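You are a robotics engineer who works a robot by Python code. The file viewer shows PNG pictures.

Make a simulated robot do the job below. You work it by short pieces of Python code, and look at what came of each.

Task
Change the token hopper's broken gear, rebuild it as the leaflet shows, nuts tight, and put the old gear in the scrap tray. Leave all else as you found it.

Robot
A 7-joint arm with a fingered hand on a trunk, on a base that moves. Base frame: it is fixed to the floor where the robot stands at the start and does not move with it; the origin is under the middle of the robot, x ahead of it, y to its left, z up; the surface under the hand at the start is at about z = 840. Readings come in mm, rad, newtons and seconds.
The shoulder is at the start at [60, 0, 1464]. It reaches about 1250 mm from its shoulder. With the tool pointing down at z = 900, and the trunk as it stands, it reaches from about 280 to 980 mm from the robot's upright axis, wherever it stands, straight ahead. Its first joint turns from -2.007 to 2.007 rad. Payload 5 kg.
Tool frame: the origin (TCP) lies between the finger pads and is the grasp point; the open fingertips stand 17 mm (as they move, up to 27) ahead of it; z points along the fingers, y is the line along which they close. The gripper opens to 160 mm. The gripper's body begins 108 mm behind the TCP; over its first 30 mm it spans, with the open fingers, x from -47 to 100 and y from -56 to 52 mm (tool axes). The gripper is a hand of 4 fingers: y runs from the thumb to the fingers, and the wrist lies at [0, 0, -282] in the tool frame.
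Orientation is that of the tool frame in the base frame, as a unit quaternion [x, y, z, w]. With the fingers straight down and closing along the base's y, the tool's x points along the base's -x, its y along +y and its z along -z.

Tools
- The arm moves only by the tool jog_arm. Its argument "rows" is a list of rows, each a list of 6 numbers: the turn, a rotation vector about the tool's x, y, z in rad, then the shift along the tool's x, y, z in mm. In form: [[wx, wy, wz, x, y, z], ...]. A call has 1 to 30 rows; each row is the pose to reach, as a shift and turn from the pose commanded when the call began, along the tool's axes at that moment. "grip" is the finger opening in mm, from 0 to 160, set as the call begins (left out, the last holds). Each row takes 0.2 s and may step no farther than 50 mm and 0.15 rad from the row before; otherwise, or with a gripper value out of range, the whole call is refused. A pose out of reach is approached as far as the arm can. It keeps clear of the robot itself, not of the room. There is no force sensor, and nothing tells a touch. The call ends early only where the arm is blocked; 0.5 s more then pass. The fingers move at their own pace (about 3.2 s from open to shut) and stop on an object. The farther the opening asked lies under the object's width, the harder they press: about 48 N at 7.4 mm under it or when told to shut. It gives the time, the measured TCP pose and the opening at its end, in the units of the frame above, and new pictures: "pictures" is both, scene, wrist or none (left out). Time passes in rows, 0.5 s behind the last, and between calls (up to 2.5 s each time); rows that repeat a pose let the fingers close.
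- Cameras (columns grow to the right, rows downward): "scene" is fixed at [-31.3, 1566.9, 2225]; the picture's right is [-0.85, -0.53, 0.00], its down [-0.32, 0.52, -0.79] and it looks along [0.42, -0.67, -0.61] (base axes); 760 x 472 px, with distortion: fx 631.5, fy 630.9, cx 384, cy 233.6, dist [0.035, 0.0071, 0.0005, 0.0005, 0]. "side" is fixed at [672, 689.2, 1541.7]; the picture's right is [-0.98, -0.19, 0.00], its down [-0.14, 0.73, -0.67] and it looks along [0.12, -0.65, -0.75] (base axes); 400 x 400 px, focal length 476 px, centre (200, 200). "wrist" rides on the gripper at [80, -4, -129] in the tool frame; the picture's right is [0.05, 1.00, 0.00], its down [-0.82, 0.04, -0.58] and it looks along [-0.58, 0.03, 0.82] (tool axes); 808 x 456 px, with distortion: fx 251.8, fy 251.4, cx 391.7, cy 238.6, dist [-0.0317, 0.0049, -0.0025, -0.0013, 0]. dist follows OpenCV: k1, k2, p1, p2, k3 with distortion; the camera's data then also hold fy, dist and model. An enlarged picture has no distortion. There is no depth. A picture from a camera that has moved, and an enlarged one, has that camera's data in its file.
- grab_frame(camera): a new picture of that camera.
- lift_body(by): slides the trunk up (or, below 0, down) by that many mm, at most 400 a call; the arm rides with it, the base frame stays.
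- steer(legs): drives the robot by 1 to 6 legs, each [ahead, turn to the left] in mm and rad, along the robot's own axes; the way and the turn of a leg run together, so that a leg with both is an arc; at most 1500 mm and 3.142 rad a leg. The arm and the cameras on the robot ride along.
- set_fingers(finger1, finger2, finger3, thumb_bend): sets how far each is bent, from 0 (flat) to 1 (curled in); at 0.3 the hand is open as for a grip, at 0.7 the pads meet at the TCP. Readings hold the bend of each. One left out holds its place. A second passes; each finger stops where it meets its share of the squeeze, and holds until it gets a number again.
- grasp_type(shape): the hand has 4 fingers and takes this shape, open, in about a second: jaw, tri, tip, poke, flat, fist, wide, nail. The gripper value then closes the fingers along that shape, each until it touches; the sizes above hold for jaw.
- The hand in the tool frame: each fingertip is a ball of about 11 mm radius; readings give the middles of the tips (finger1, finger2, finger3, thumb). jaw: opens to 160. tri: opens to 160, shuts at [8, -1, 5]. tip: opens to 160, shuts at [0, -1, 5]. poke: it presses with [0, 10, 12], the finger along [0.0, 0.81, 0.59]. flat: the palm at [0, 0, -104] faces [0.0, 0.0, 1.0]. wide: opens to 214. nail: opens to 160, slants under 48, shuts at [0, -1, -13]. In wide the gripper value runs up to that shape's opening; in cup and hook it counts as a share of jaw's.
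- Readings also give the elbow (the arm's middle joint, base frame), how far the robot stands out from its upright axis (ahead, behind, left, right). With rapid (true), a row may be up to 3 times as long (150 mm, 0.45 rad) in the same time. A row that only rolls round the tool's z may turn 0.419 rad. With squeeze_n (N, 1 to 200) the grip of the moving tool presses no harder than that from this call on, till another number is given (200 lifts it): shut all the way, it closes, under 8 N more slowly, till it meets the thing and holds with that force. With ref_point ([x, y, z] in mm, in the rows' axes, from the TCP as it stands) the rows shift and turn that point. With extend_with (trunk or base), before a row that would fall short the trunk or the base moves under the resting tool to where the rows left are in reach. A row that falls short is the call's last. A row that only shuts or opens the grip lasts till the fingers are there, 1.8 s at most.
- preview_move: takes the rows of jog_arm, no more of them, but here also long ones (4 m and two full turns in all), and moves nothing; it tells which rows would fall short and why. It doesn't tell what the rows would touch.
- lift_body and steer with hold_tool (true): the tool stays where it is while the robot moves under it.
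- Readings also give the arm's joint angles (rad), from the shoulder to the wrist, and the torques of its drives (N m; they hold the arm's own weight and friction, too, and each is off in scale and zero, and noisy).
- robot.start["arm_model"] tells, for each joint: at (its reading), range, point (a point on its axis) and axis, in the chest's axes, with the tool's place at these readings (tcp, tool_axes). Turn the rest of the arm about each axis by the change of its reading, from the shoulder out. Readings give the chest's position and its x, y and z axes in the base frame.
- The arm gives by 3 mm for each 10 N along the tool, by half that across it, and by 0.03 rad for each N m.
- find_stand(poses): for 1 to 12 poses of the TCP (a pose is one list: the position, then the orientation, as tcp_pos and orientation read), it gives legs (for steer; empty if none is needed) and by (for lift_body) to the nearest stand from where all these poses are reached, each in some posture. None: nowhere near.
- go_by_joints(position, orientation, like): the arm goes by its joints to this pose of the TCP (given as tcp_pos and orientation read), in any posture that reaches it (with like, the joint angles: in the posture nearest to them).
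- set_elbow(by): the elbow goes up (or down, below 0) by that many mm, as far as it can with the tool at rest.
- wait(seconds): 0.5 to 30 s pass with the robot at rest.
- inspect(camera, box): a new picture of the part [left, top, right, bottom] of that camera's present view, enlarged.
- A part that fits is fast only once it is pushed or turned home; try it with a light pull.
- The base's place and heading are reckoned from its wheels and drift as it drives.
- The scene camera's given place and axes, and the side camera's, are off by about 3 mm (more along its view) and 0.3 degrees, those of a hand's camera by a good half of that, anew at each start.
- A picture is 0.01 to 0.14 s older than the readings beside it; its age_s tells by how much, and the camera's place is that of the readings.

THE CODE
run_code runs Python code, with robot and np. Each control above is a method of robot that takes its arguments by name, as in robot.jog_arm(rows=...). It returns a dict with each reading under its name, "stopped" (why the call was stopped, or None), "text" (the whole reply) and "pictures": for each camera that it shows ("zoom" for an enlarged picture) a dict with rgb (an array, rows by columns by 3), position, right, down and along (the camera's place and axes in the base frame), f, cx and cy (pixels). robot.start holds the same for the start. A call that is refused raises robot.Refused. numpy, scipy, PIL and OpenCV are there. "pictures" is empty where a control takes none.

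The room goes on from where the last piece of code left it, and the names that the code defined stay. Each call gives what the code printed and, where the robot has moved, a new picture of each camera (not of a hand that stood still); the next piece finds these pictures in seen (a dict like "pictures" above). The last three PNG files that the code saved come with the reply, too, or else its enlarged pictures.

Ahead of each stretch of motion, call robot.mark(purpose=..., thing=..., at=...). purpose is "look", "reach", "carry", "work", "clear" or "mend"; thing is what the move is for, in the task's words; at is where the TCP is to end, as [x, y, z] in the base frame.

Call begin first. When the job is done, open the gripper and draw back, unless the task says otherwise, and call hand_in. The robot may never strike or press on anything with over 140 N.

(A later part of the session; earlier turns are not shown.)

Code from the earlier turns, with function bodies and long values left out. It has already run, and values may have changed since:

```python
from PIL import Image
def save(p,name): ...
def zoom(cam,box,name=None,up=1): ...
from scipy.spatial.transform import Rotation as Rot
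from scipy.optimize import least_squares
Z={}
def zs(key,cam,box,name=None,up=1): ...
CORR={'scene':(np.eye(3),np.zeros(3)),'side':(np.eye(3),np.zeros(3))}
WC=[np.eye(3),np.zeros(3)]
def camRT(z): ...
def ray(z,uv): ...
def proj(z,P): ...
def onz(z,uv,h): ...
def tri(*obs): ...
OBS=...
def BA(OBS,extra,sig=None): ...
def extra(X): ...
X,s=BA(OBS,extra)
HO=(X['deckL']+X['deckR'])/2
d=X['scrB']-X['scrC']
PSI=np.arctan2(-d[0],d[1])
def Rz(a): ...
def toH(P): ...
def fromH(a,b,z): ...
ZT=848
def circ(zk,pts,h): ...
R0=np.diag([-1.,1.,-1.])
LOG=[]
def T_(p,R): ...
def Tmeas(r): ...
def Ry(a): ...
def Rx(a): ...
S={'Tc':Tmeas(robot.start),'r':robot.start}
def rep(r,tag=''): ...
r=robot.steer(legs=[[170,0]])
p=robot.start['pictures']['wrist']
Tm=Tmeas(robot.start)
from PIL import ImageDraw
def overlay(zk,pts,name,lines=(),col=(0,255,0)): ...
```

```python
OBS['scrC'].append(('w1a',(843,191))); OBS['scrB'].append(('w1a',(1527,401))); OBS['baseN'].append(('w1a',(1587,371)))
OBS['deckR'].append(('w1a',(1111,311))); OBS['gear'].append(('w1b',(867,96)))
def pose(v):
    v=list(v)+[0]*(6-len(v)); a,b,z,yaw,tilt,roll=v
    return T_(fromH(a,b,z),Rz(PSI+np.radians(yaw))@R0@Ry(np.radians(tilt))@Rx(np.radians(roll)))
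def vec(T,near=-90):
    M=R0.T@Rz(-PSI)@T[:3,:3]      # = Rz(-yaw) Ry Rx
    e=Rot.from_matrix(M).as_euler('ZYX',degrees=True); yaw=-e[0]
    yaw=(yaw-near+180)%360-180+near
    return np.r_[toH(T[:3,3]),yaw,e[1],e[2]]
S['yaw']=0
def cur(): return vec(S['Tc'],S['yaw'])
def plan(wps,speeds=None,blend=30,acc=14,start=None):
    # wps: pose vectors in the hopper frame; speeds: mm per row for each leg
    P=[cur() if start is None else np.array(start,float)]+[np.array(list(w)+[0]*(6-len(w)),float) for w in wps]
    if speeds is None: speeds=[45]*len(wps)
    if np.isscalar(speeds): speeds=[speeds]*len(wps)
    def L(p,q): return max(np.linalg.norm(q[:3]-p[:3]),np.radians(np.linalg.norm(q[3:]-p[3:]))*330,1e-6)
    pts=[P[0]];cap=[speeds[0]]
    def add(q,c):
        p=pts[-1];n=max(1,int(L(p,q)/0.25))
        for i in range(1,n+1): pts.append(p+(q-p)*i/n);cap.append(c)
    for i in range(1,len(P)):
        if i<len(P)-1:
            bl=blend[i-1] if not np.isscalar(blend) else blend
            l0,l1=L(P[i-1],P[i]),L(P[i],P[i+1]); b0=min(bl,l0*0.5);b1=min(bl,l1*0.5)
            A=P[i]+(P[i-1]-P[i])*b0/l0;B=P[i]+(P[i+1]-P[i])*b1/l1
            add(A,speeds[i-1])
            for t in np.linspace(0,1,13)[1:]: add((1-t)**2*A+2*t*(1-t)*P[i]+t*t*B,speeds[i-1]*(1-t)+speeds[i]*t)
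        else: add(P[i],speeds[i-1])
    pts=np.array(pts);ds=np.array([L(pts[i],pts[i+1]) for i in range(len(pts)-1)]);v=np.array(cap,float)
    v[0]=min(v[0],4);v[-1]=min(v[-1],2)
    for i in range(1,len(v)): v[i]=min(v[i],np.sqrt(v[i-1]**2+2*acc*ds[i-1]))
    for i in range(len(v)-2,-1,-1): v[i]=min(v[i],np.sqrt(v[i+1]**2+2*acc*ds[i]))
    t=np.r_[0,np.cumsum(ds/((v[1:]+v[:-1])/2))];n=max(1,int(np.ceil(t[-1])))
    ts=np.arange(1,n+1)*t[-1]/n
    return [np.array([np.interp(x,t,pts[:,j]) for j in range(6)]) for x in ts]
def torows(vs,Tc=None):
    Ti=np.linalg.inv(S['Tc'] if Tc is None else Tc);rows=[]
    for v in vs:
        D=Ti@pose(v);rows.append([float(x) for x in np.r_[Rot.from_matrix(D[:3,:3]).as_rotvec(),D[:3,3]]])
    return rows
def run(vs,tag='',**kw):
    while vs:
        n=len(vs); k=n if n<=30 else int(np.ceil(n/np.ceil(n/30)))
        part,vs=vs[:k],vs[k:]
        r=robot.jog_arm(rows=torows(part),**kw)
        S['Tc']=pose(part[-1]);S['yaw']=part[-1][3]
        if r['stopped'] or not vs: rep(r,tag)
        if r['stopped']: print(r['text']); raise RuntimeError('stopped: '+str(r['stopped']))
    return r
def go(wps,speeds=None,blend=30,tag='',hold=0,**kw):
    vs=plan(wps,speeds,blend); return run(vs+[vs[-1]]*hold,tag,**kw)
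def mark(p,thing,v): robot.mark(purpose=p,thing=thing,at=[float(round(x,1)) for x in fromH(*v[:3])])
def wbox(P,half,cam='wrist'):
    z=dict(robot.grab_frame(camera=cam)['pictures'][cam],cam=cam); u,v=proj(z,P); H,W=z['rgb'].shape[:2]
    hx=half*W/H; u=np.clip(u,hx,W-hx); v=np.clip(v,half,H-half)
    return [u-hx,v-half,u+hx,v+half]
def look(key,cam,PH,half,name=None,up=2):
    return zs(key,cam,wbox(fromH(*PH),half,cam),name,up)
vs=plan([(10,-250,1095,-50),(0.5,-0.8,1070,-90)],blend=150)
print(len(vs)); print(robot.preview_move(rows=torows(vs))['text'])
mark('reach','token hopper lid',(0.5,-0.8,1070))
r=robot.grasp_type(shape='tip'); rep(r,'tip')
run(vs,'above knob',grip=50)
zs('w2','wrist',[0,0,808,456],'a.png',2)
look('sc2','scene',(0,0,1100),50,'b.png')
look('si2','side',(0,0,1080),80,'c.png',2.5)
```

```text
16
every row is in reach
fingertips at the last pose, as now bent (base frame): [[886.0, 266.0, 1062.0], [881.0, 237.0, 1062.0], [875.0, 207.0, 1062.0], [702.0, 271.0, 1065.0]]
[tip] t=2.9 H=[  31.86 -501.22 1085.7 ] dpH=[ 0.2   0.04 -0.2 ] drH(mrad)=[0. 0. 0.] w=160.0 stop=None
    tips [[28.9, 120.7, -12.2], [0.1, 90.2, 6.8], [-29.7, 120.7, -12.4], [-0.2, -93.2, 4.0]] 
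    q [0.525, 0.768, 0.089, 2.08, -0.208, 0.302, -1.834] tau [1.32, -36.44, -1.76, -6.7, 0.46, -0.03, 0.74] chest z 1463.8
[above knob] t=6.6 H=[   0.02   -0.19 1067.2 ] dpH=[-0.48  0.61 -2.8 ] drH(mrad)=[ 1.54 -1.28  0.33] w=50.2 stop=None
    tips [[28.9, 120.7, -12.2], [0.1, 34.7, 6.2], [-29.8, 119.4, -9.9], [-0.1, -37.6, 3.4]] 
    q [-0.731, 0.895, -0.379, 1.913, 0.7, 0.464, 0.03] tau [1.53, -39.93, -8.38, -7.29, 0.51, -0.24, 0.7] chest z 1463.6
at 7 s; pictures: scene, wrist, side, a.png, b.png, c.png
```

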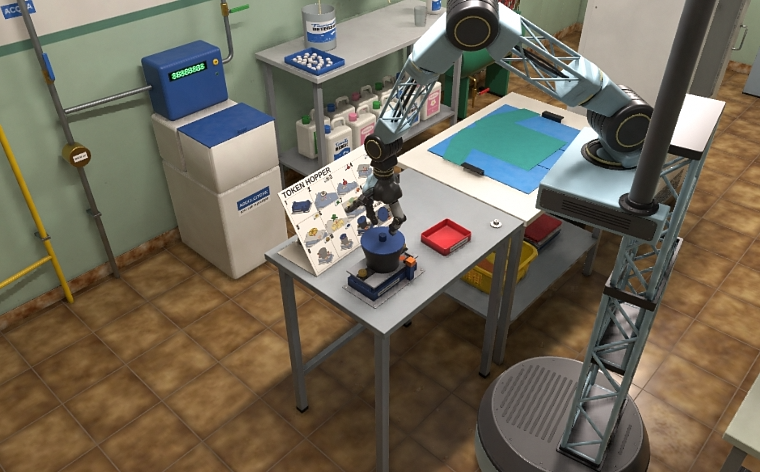

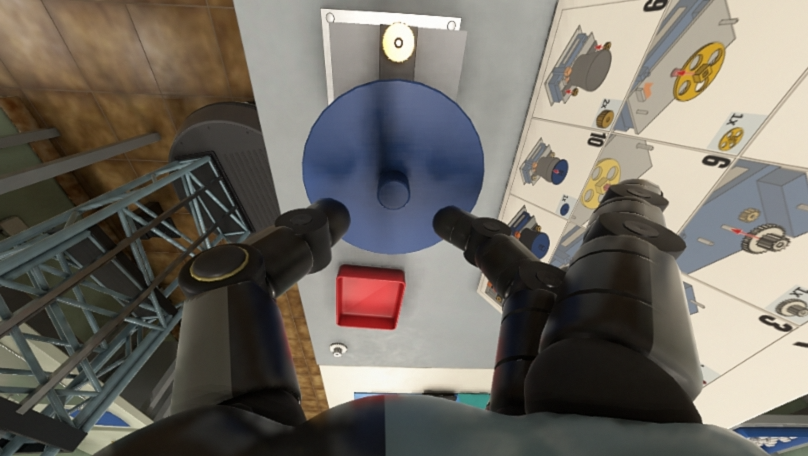

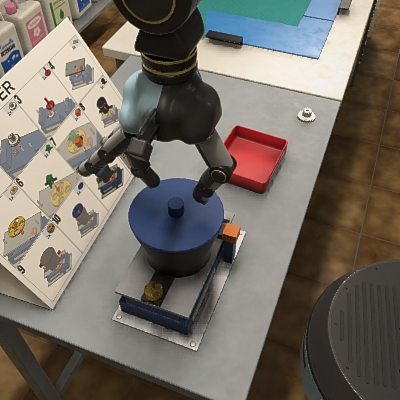

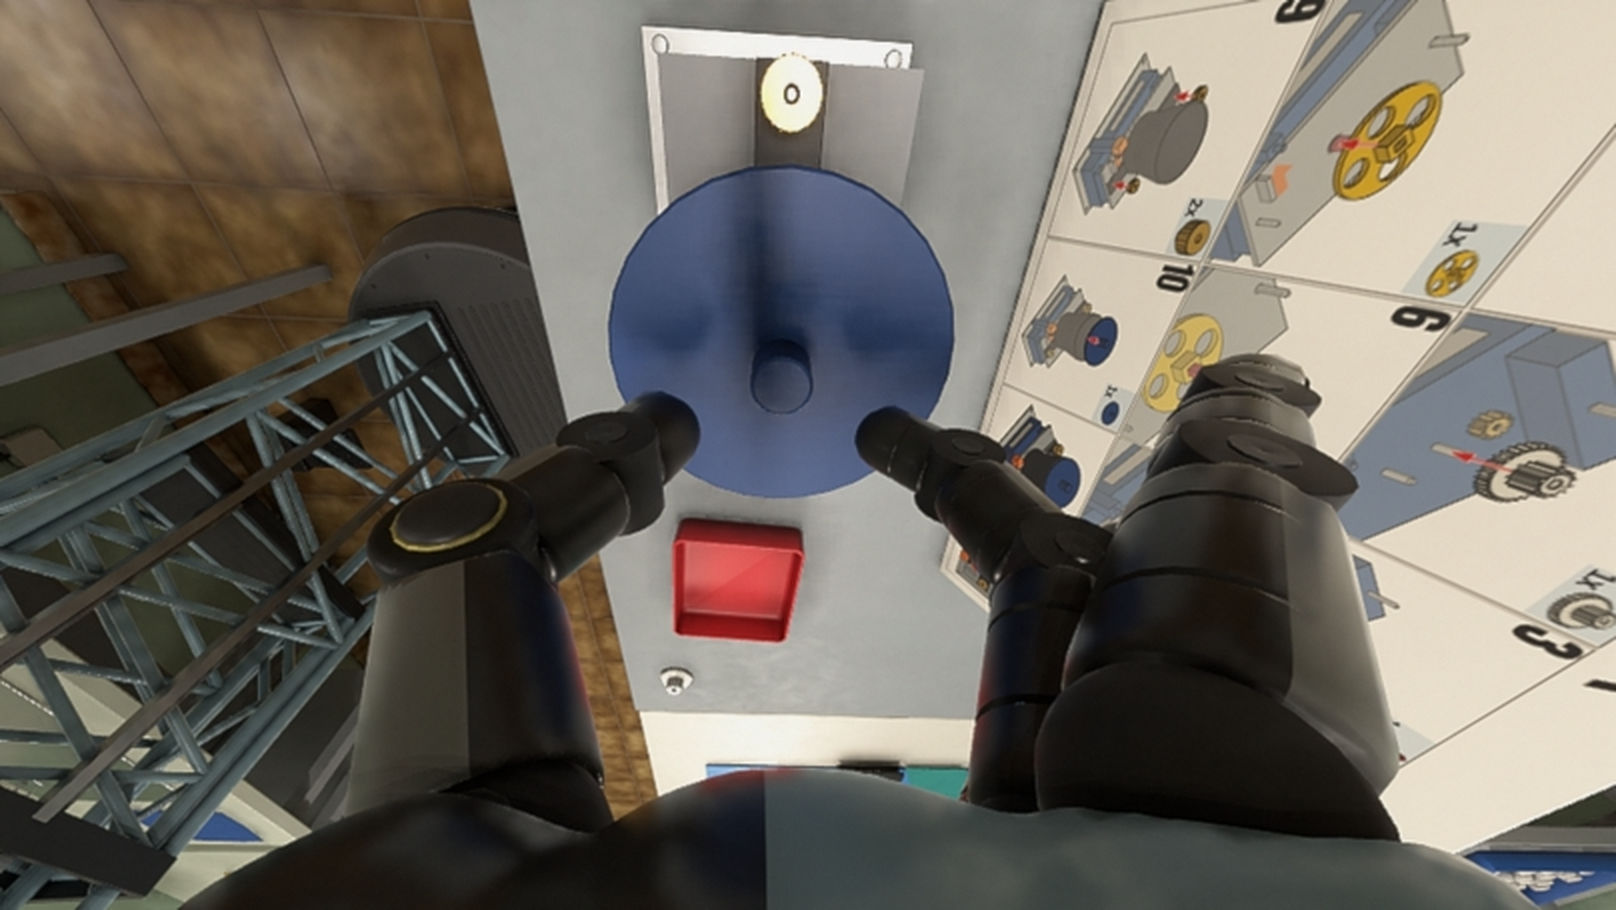

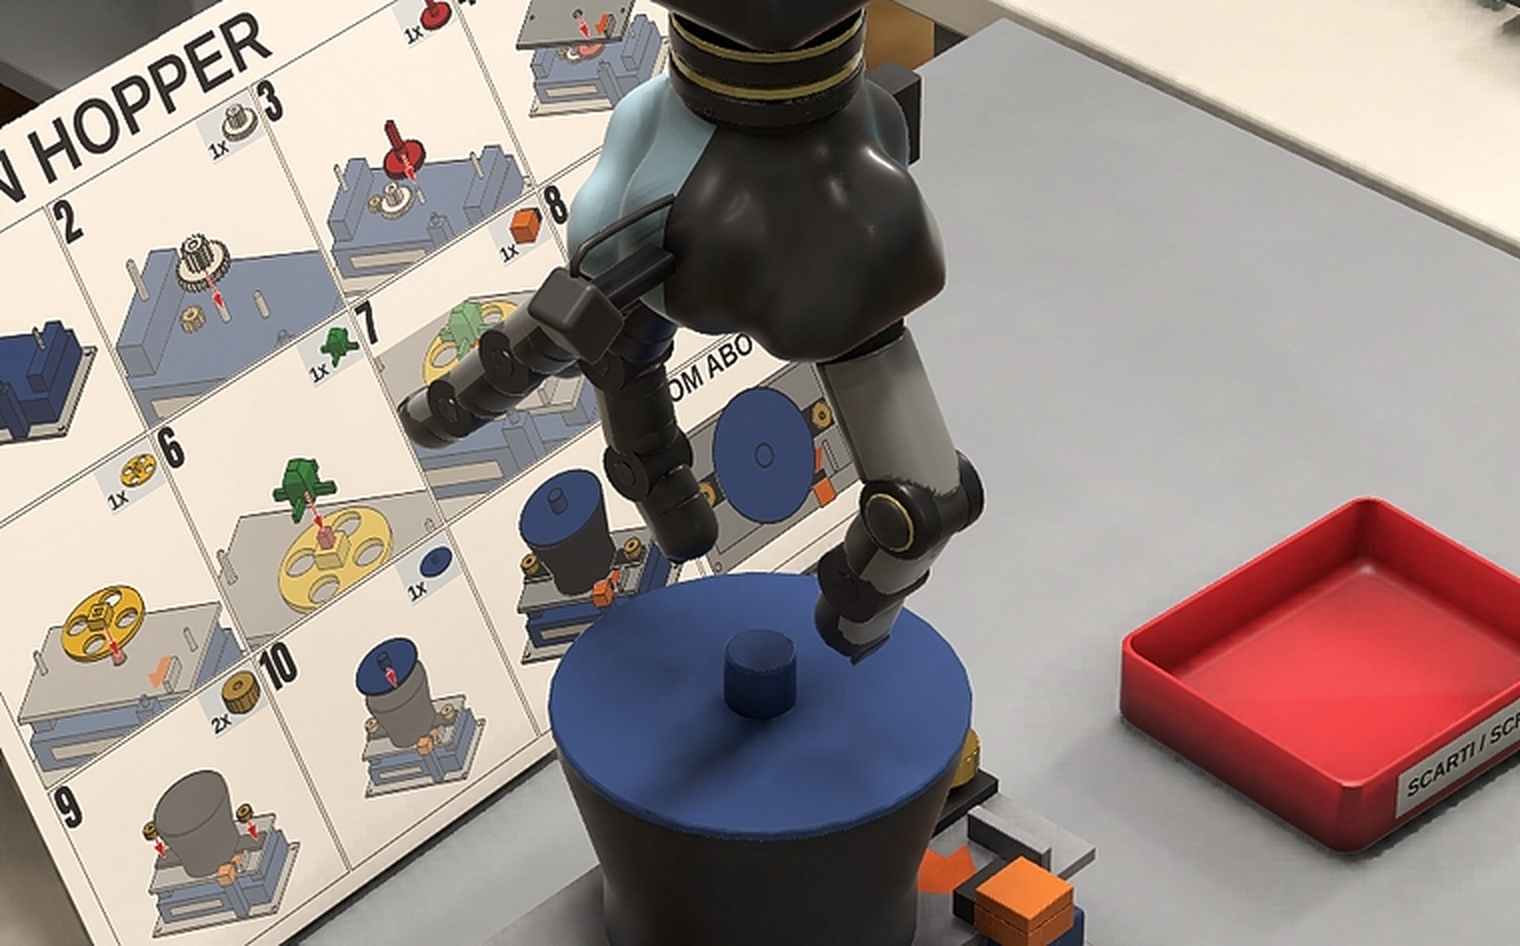

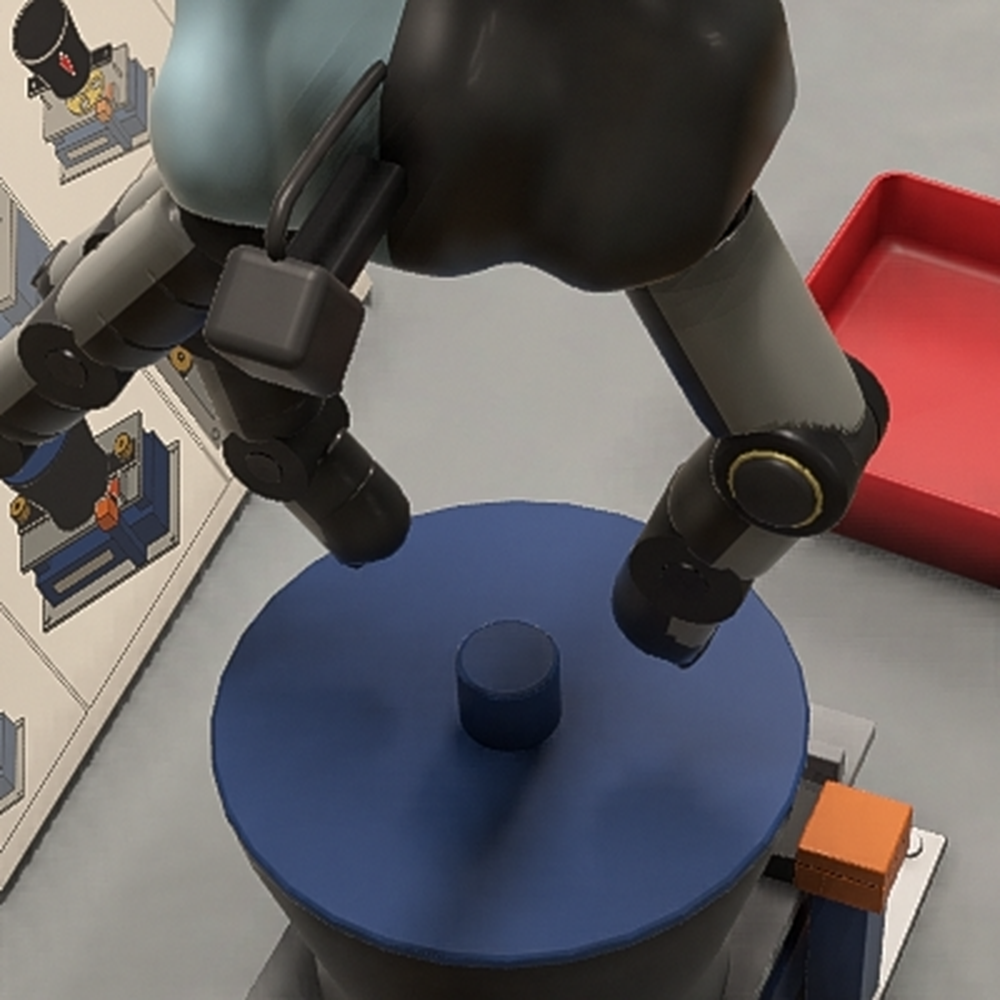

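```python
CAMLOG=[]
def camlog():
    p=robot.grab_frame(camera='wrist')['pictures']['wrist']; Tm=Tmeas(S['r']); Tc=S['Tc']
    Rw=np.array([p['right'],p['down'],p['along']]).T
    CAMLOG.append((Tc.copy(),Tm.copy(),T_(p['position'],Rw)))
    print('cam in tool(meas)',(p['position']-Tm[:3,3])@Tm[:3,:3],'in cmd',(p['position']-Tc[:3,3])@Tc[:3,:3])
camlog()
zs('w2a','wrist',[310,0,480,96],'a.png',2)
zs('w2b','wrist',[290,150,500,270],'b.png',2)
zs('w2c','wrist',[290,255,500,375],'c.png',2)
Tm=Tmeas(S['r'])
for n,o in {'thumbMid':[('w2',(449,515)),('sc2',(888,523)),('si2',(775,489))],'thumbD':[('w2',(603,435)),('sc2',(843,588)),('si2',(685,578))],
 'f2D':[('w2',(968,446)),('sc2',(622,470)),('si2',(260,465))],'f2P':[('w2',(1080,545)),('sc2',(605,368))],
 'f1P':[('w2',(1262,452)),('sc2',(496,350)),('si2',(62,362))],'f1D':[('w2',(1255,381)),('sc2',(447,405))]}.items():
    P,e=tri(*o); print(n,(P-Tm[:3,3])@Tm[:3,:3],e, (tri(*o[1:])[0]-Tm[:3,3])@Tm[:3,:3] if len(o)>2 else '')
```

```text
cam in tool(meas) [  78.29   -3.41 -128.88] in cmd [  78.71   -4.09 -126.2 ]
thumbMid [ 13.03 -66.8  -54.33] [1.72 1.2  0.56] [ 12.97 -66.34 -53.03]
thumbD [ 10.83 -47.09 -17.79] [1.77 1.59 0.22] [ 11.33 -46.75 -17.07]
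f2D [ 5.7  55.77 -9.11] [0.69 0.5  0.82] [  9.05  53.21 -12.28]
f2P [-62.2  132.33  21.1 ] [1.6 1.6] 
f1P [ 40.13  77.01 -63.53] [0.77 1.32 1.28] [ 48.32  70.21 -71.8 ]
f1D [ 37.64 105.   -29.06] [0.62 0.62]
at 7 s; pictures: a.png, b.png, c.png
```

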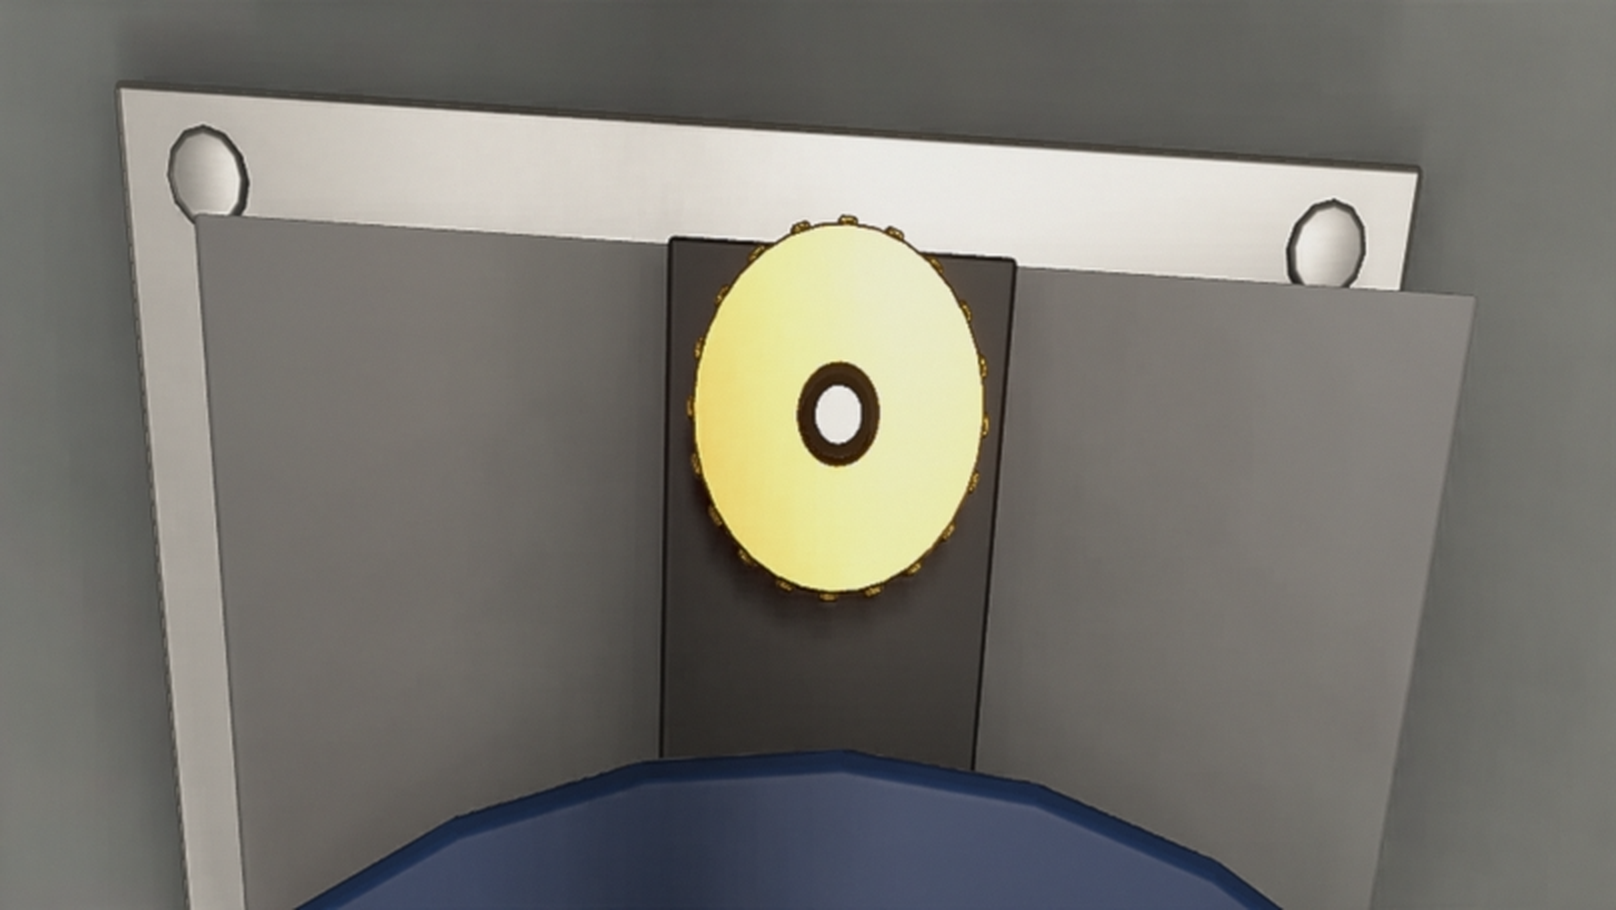

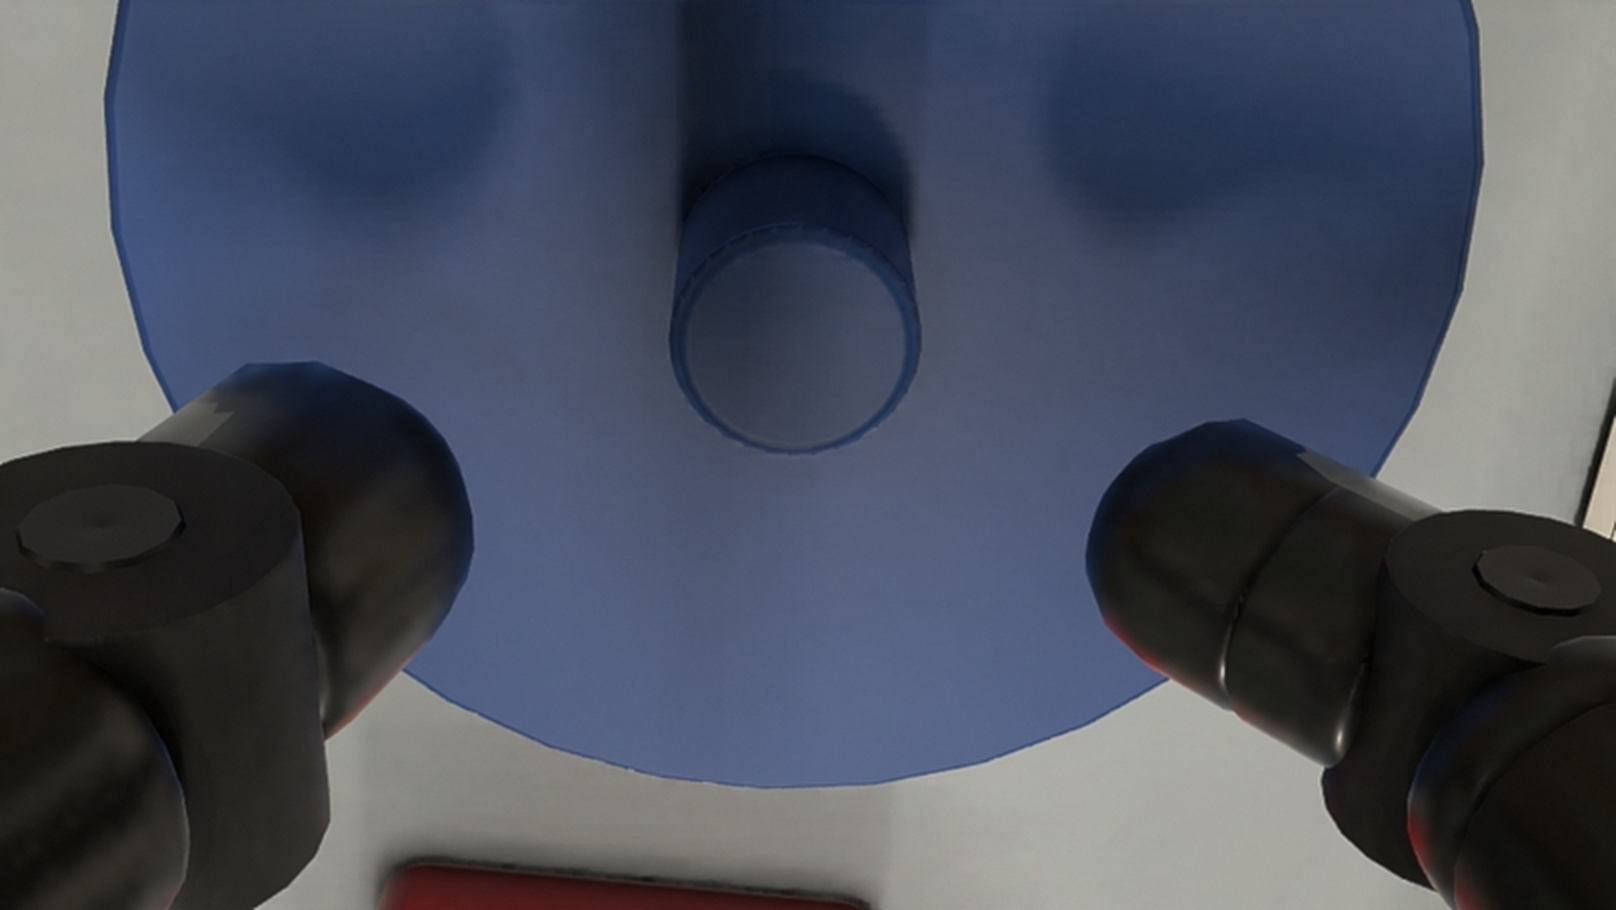

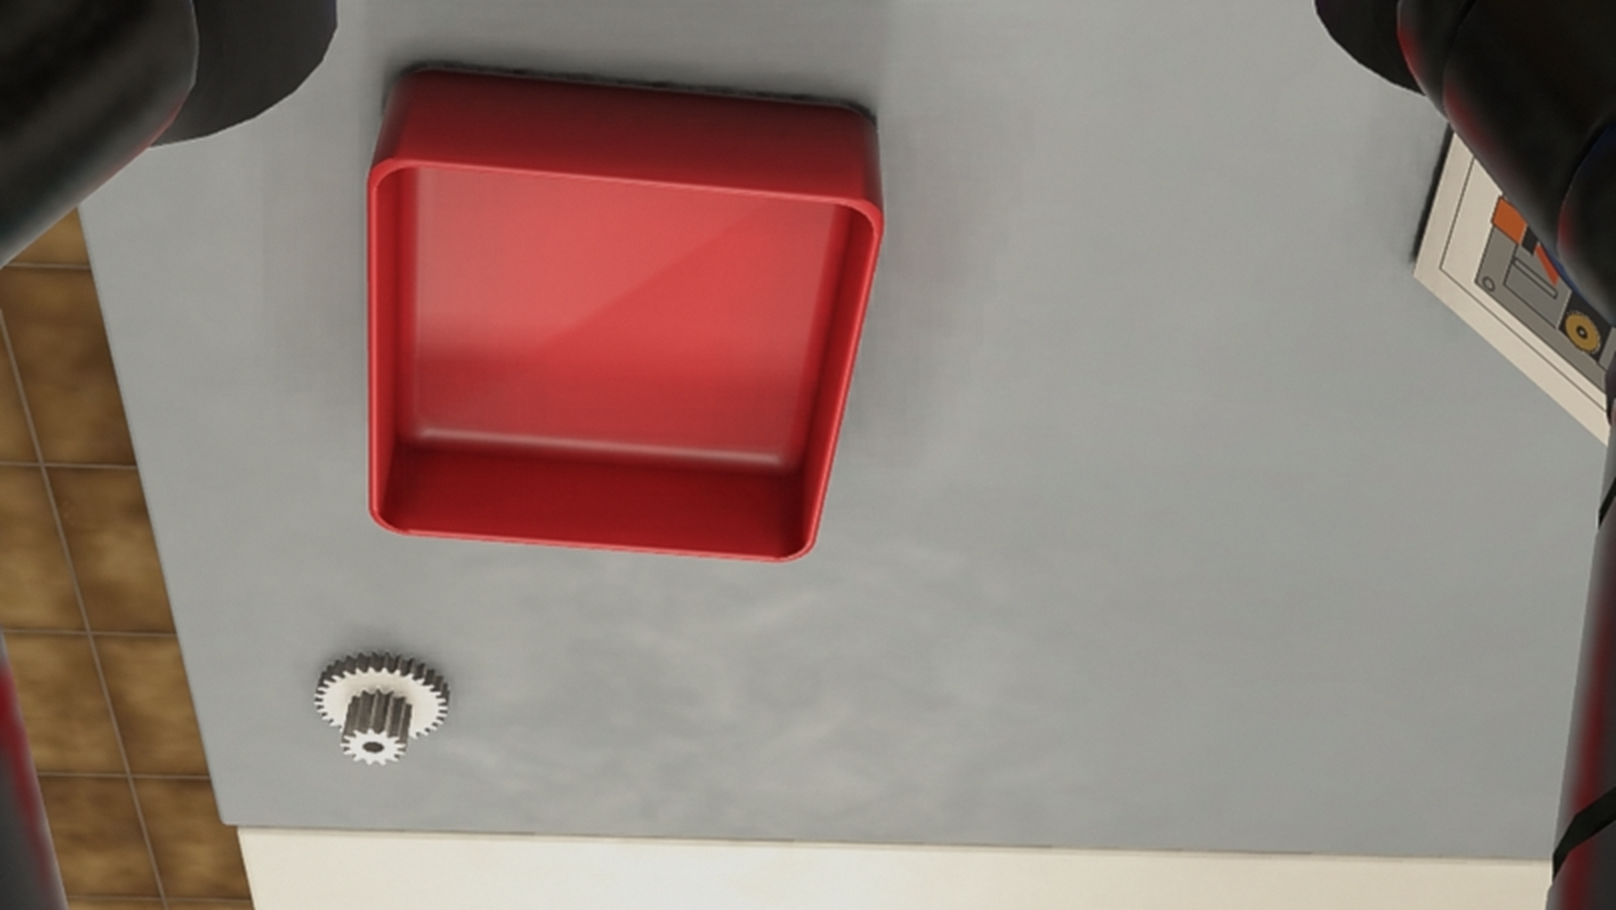

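```python
STC={}   # station corrections
for k in ('w_all','w_full'): Z[k]['st']=0
for k in ('w1a','w1b'): Z[k]['st']=1
for k in ('w2','w2a','w2b','w2c'): Z[k]['st']=2
S['st']=2
def camRT(z):
    R=np.array([z['right'],z['down'],z['along']],float).T
    if '_R' not in z:
        U,_,Vt=np.linalg.svd(R); z['_R']=U@Vt
    R=z['_R']; p=np.array(z['position'],float); c=z.get('cam')
    if c in CORR:
        dR,dp=CORR[c]; return R@dR,p+dp
    R,p=R@WC[0],p+R@WC[1]
    if z.get('st') in STC:
        dR,dp=STC[z['st']]; R,p=dR@R,p+dp
    return R,p
def zs(key,cam,box,name=None,up=1):
    z=zoom(cam,box,name,up); z['up']=up; z['cam']=cam; z['st']=len(LOG)+100; Z[key]=z; return z
for k in ('o1','o2','o3','o4'): OBS[k]=OBS[k][:2]
for k,o in {'scrB':('w2a',(208,176)),'scrA':('w2a',(1326,246)),'nut1':('w2a',(838,414)),'deckN':('w2a',(198,216)),'deckL':('w2a',(1474,296)),'baseN':('w2a',(120,89)),'knob':('w2b',(795,343)),'gear':('w2c',(372,747)),'tFR':('w2c',(222,824))}.items(): OBS[k].append(o)
OBS['nut2']=[('w1a',(999,614))]
def BA(OBS,extra,X0=None,verbose=True):
    keys=list(OBS); sts=sorted({Z[zk]['st'] for k in keys for zk,_ in OBS[k] if Z[zk]['cam']=='wrist'})
    x0=np.array([X0[k] if (X0 and k in X0) else tri(*OBS[k])[0] for k in keys]); n=18+6*len(sts)
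    def setc(x):
        CORR['scene']=(Rot.from_rotvec(x[0:3]*1e-3).as_matrix(),x[3:6].copy())
        CORR['side']=(Rot.from_rotvec(x[6:9]*1e-3).as_matrix(),x[9:12].copy())
        WC[0]=Rot.from_rotvec(x[12:15]*1e-3).as_matrix(); WC[1]=x[15:18].copy()
        for i,s_ in enumerate(sts): STC[s_]=(Rot.from_rotvec(x[18+6*i:21+6*i]*1e-3).as_matrix(),x[21+6*i:24+6*i].copy())
    byz={}
    for i,k in enumerate(keys):
        for zk,uv in OBS[k]: byz.setdefault(zk,[]).append((i,uv))
    def res(x):
        setc(x); P=x[n:].reshape(-1,3); X=dict(zip(keys,P)); r=[x[0:3]/4,x[3:6]/5,x[6:9]/4,x[9:12]/5,x[12:15]/2.5,x[15:18]/1.8]
        for i,s_ in enumerate(sts):
            r+=[x[18+6*i:21+6*i]/(np.array([1.5,1.5,4]) if s_==0 else 1.5),x[21+6*i:24+6*i]/(np.array([4,4,.7]) if s_==0 else .7)]
        for zk,l in byz.items():
            r.append(((np.atleast_2d(proj(zk,P[[i for i,_ in l]]))-np.array([uv for _,uv in l]))/(2.0 if zk!='si_full' else 0.6)).ravel())
        r.append(np.array(extra(X)))
        return np.concatenate(r)
    s=least_squares(res,np.r_[np.zeros(n),x0.ravel()],loss='soft_l1'); setc(s.x)
    X=dict(zip(keys,s.x[n:].reshape(-1,3)))
    if verbose:
        print(s.x[:18],s.cost); print(dict(zip(sts,np.round(s.x[18:n].reshape(-1,6),1).tolist())))
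        for k in X: print(k,toH(X[k]),'maxres',np.round(max(np.abs(proj(zk,X[k])-np.array(uv)).max() for zk,uv in OBS[k]),1))
    return X,s
def extra(X):
    r=[]
    for grp,sg in ((['scrA','scrB','scrC'],.2),(['deckN','deckL','deckR'],.3),(['o1','o2','o3','o4'],1),(['tFR','tFL','tBR'],1.5),(['nut1','nut2'],.2)):
        m=np.mean([X[k][2] for k in grp]); r+=[(X[k][2]-m)/sg for k in grp]
    for f,x in (('f1',30),('f3',-30)):
        r+=[(X['f2a'][0]-X[f+'a'][0]-x)/.5,(X['f2b'][0]-X[f+'b'][0]-x)/.5]
    return r
X['nut2']=fromH(0,-92,935)
X,s=BA(OBS,extra,X)
print('tcp meas',toH(S['r']['tcp_pos']),'cmd',cur())
```

```text
[-2.23 -1.25  1.02  2.02  0.59 -0.67 -5.8  -1.15  0.93  3.06 -1.35  2.98  2.07  1.65 -0.04 -0.36  0.    0.3 ] 16.192496491028564
{0: [-0.1, -0.3, -0.6, 3.3, 0.3, 0.2], 1: [0.5, 0.1, -0.6, -0.1, 0.0, 0.1], 2: [0.9, -0.1, 1.2, -0.1, -0.0, -0.3]}
knob [   1.55    0.66 1030.81] maxres 1.0
nut1 [  1.55  92.82 939.63] maxres 0.9
scrA [ 57.62 115.39 856.72] maxres 1.8
scrB [-68.32 115.04 856.59] maxres 3.2
scrC [ -68.28 -113.04  856.67] maxres 1.4
deckN [-58.13 105.62 916.91] maxres 1.6
deckL [ 61.21 105.89 916.92] maxres 1.4
deckR [ -58.25 -104.29  917.07] maxres 1.4
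o1 [-58.42 -64.14 938.15] maxres 1.5
o2 [-80.64 -63.9  938.37] maxres 1.8
o3 [-81.62 -40.4  939.09] maxres 4.6
o4 [-58.12 -40.75 938.43] maxres 1.3
baseN [-77.84 122.05 855.26] maxres 1.7
gear [-103.83 -489.37  870.51] maxres 0.8
tFR [-166.29 -576.74  849.45] maxres 1.9
tFL [-165.9   180.12  847.82] maxres 1.4
tBR [ 389.22 -576.04  849.02] maxres 1.6
mat [ -77.79 -748.5   845.16] maxres 1.8
f2a [-151.88 -446.75 1134.07] maxres 0.1
f2b [-152.76 -441.9  1122.8 ] maxres 0.3
f3a [-122.27 -440.62 1134.35] maxres 0.5
f3b [-122.95 -436.59 1122.58] maxres 0.6
f1a [-181.63 -452.36 1134.04] maxres 0.5
f1b [-182.36 -447.99 1122.54] maxres 0.4
nut2 [  1.7  -91.68 939.63] maxres 0.0
tcp meas [   0.02   -0.19 1067.2 ] cmd [   0.5   -0.8 1070.   -90.     0.     0. ]
at 7 s; pictures: none, as the robot has not moved
```

```python
def grip(w,tag='grip',n=1,**kw):
    r=robot.jog_arm(rows=[[0,0,0,0,0,0]]*n,grip=w,**kw); rep(r,tag); return r
mark('reach','token hopper lid',(2.5,0.3,1032))
go([(2.5,0.3,1032,-90)],speeds=20,tag='at knob',grip=42); camlog()
grip(0,squeeze_n=30); camlog()
zs('w3','wrist',[0,0,808,456],'a.png',2)
mark('carry','token hopper lid',(2.5,0.3,1062))
go([(2.5,0.3,1062,-90)],speeds=12,tag='lid up'); camlog()
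look('sc3','scene',(0,0,1030),45,'b.png')
look('si3','side',(0,0,1050),80,'c.png',2.5)
```

```text
[at knob] t=7.7 H=[   3.44   -1.07 1030.5 ] dpH=[ 0.94 -1.37 -1.5 ] drH(mrad)=[-1.54  1.28 -1.22] w=42.4 stop=None
    tips [[29.0, 118.1, -9.6], [0.0, 30.6, 6.2], [-30.2, 124.9, -15.0], [0.8, -32.7, 4.1]] 
    q [-0.698, 0.958, -0.337, 1.881, 0.716, 0.426, 0.014] tau [2.03, -40.06, -7.98, -7.17, 0.52, -0.23, 0.7] chest z 1463.6
cam in tool(meas) [  80.17   -5.82 -127.82] in cmd [  79.     -4.62 -126.2 ]
[grip] t=9.6 H=[   3.1    -1.43 1028.8 ] dpH=[ 0.6  -1.73 -3.2 ] drH(mrad)=[-1.28 -1.54 -1.22] w=21.1 stop=None
    tips [[29.9, 108.9, -1.2], [-0.3, 18.8, 4.6], [-30.2, 110.8, -4.8], [-0.3, -21.5, 2.8]] 
    q [-0.698, 0.96, -0.335, 1.881, 0.717, 0.424, 0.012] tau [1.42, -41.07, -8.16, -6.82, 0.48, -0.13, 0.71] chest z 1463.6
cam in tool(meas) [  82.16   -4.82 -128.11] in cmd [  80.59   -4.31 -124.8 ]
[lid up] t=10.7 H=[   2.86   -0.16 1060.7 ] dpH=[ 0.36 -0.46 -1.3 ] drH(mrad)=[-1.28 -1.54 -1.22] w=21.1 stop=None
    tips [[30.9, 94.8, 4.2], [-0.3, 18.8, 4.6], [-30.5, 95.9, 4.8], [-0.3, -21.5, 2.8]] 
    q [-0.721, 0.906, -0.368, 1.901, 0.689, 0.463, 0.038] tau [2.15, -39.94, -9.0, -7.73, 0.38, -0.09, 0.75] chest z 1463.6
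cam in tool(meas) [  79.09   -4.33 -129.61] in cmd [  78.8    -4.07 -128.2 ]
at 11 s; pictures: scene, wrist, side, a.png, b.png, c.png
```

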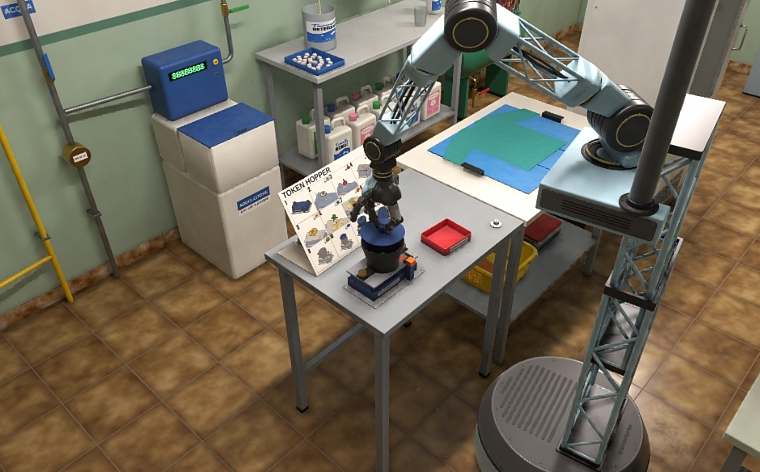

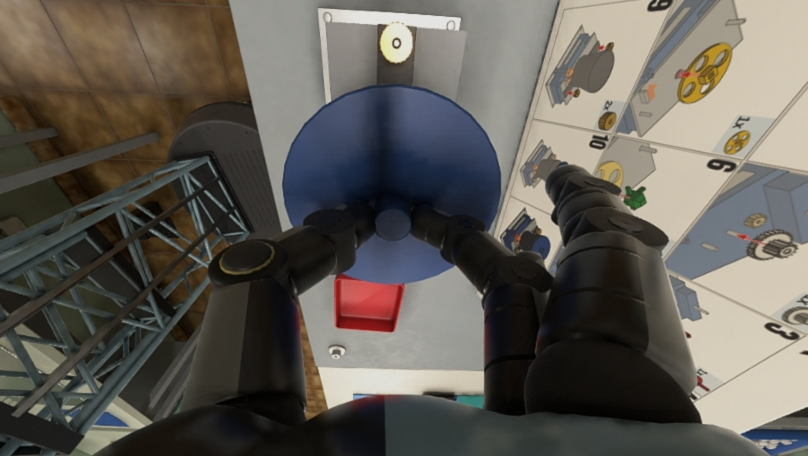

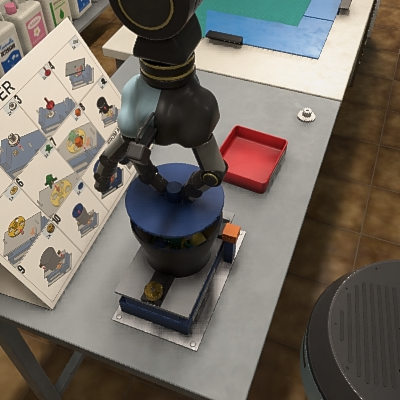

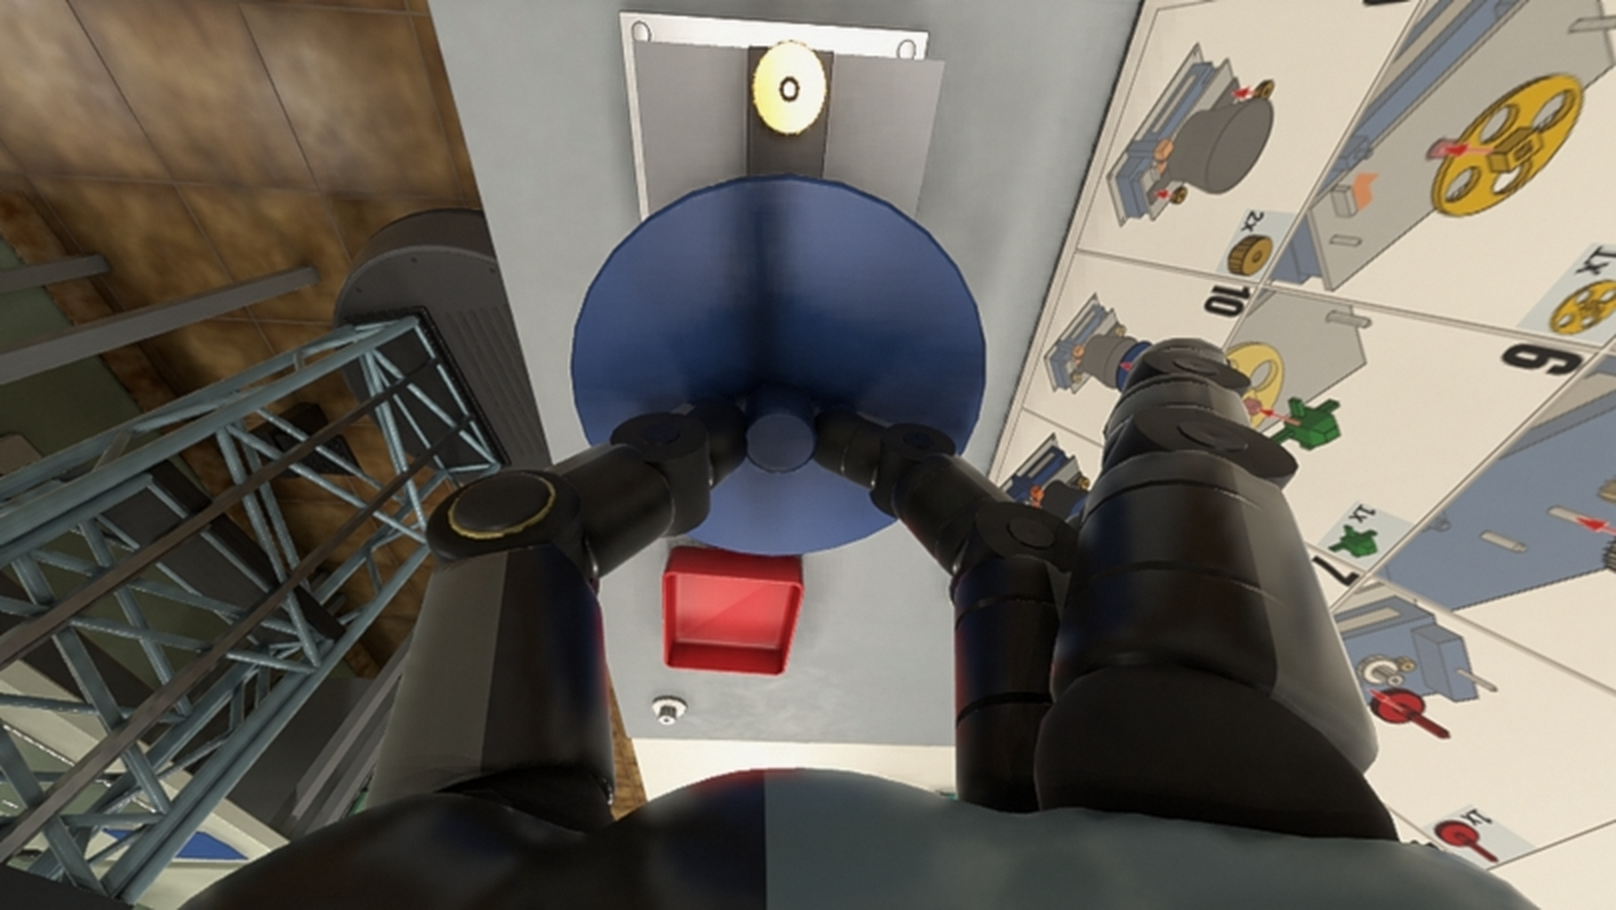

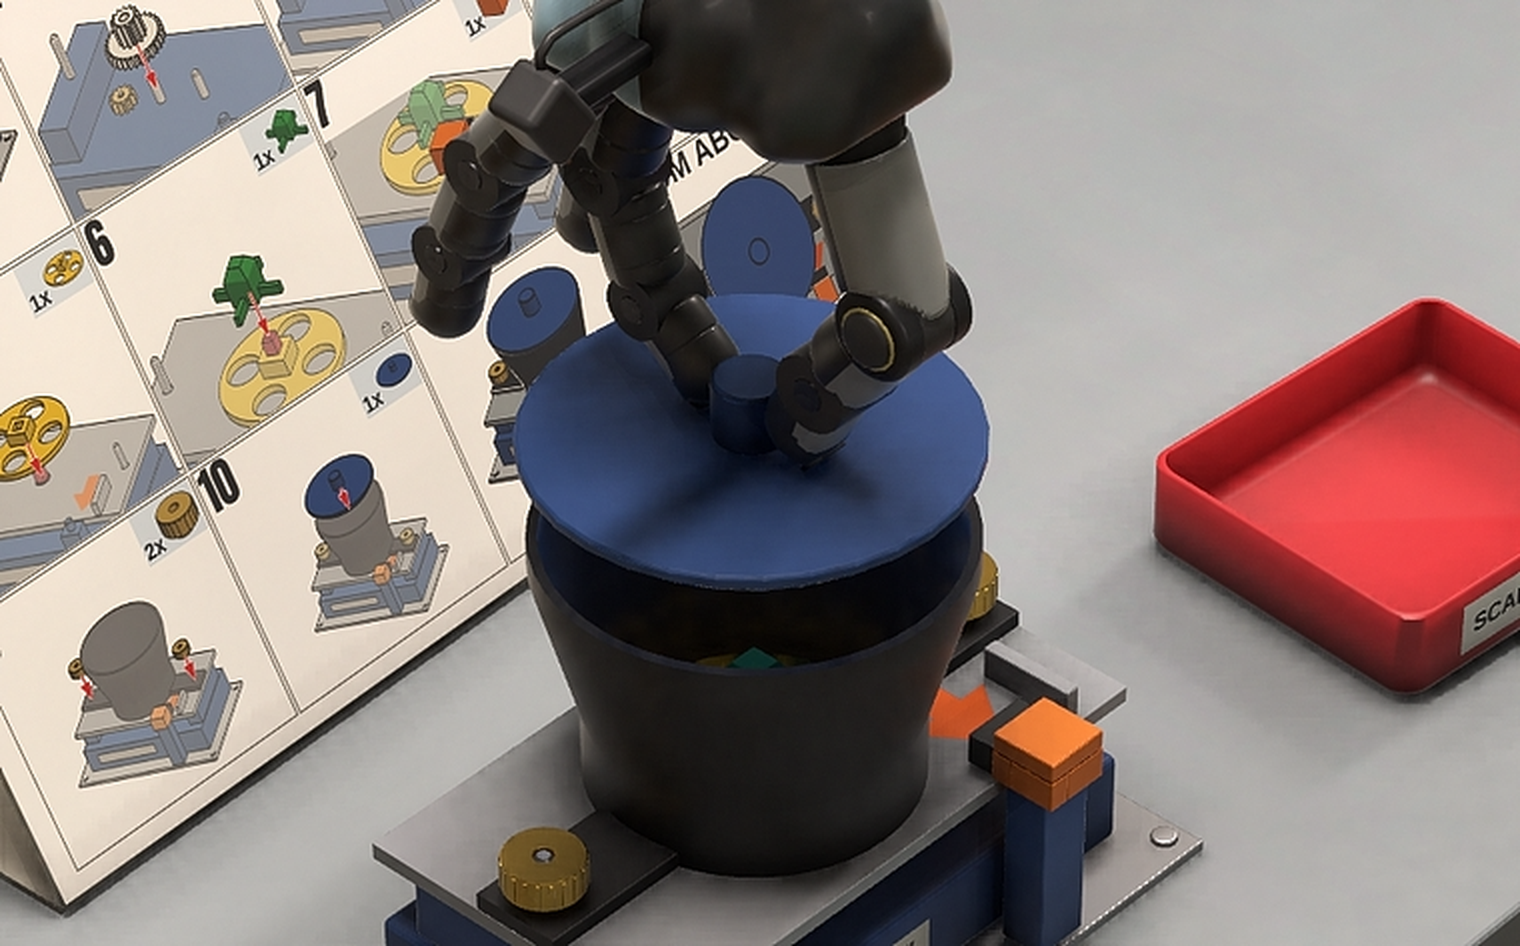

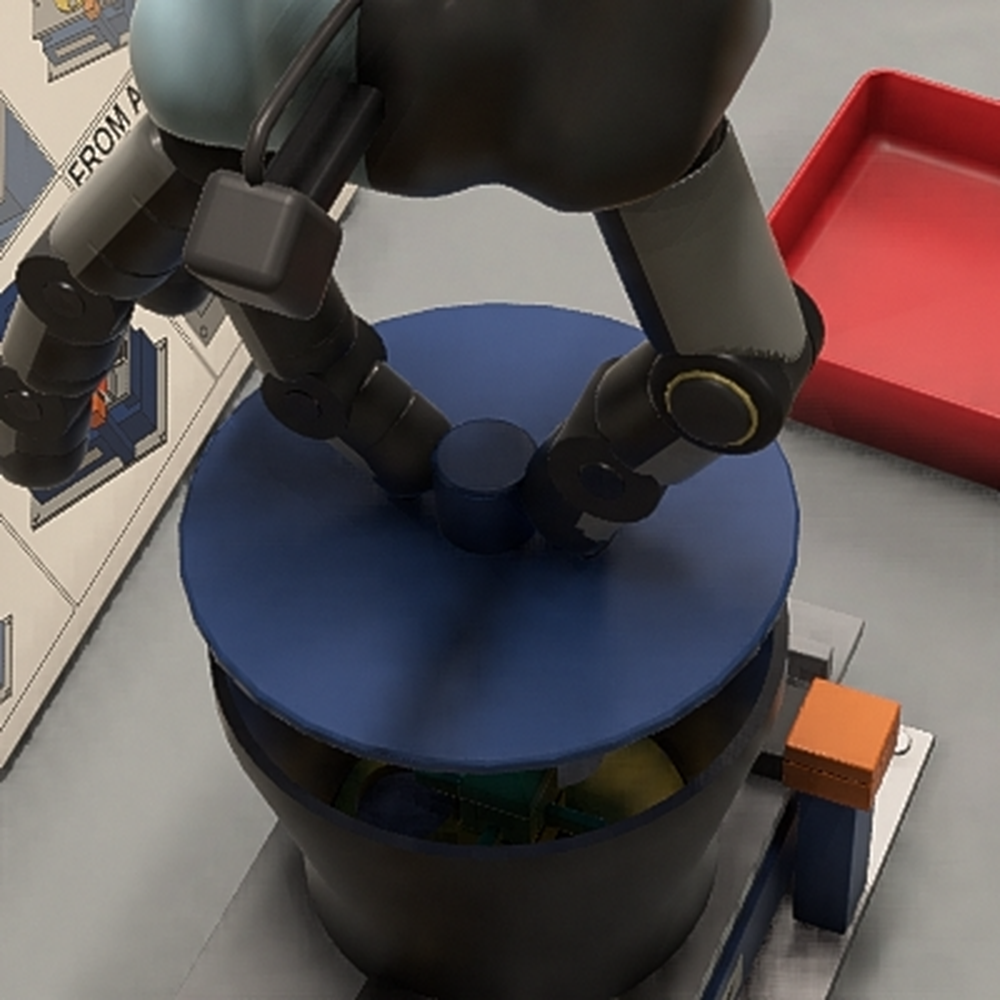

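```python
ZT=851
print('leaflet corner',toH(tri(('w2c',(1415,272)),('sc_t',(566,298)))[0]),toH(onz('sc_t',(259,513),ZT+4)))
for a,b,c in (((330,520),(296,523),(806,556)),((620,688),(700,648),(376,526)),((20,706),(80,838),(878,206)),((310,886),(520,982),(376,165))): print('tray',toH(tri(('sc_g',a),('si_g',b),('w2c',c))[0]))
def ring(c,r,z,n=48): return [fromH(c[0]+r*np.cos(t),c[1]+r*np.sin(t),z) for t in np.linspace(0,2*np.pi,n+1)]
overlay('si3',[],'a.png',[ring((1.5,0.7),69.3,1043),ring((1.5,0.7),68,1008)])
overlay('sc3',[],'b.png',[ring((1.5,0.7),69.3,1043),ring((1.5,0.7),68,1008)])
overlay('sc_t',[],'c.png',[ring((106,-312),69.3,855)])
```

```text
leaflet corner [ 180.53 -276.09  855.1 ] [166.95 140.16 855.  ]
tray [  24.8  -365.16  884.21]
tray [ -90.21 -353.91  886.39]
tray [  34.65 -230.95  884.8 ]
tray [ -80.4  -221.31  886.58]
at 11 s; pictures: a.png, b.png, c.png
```

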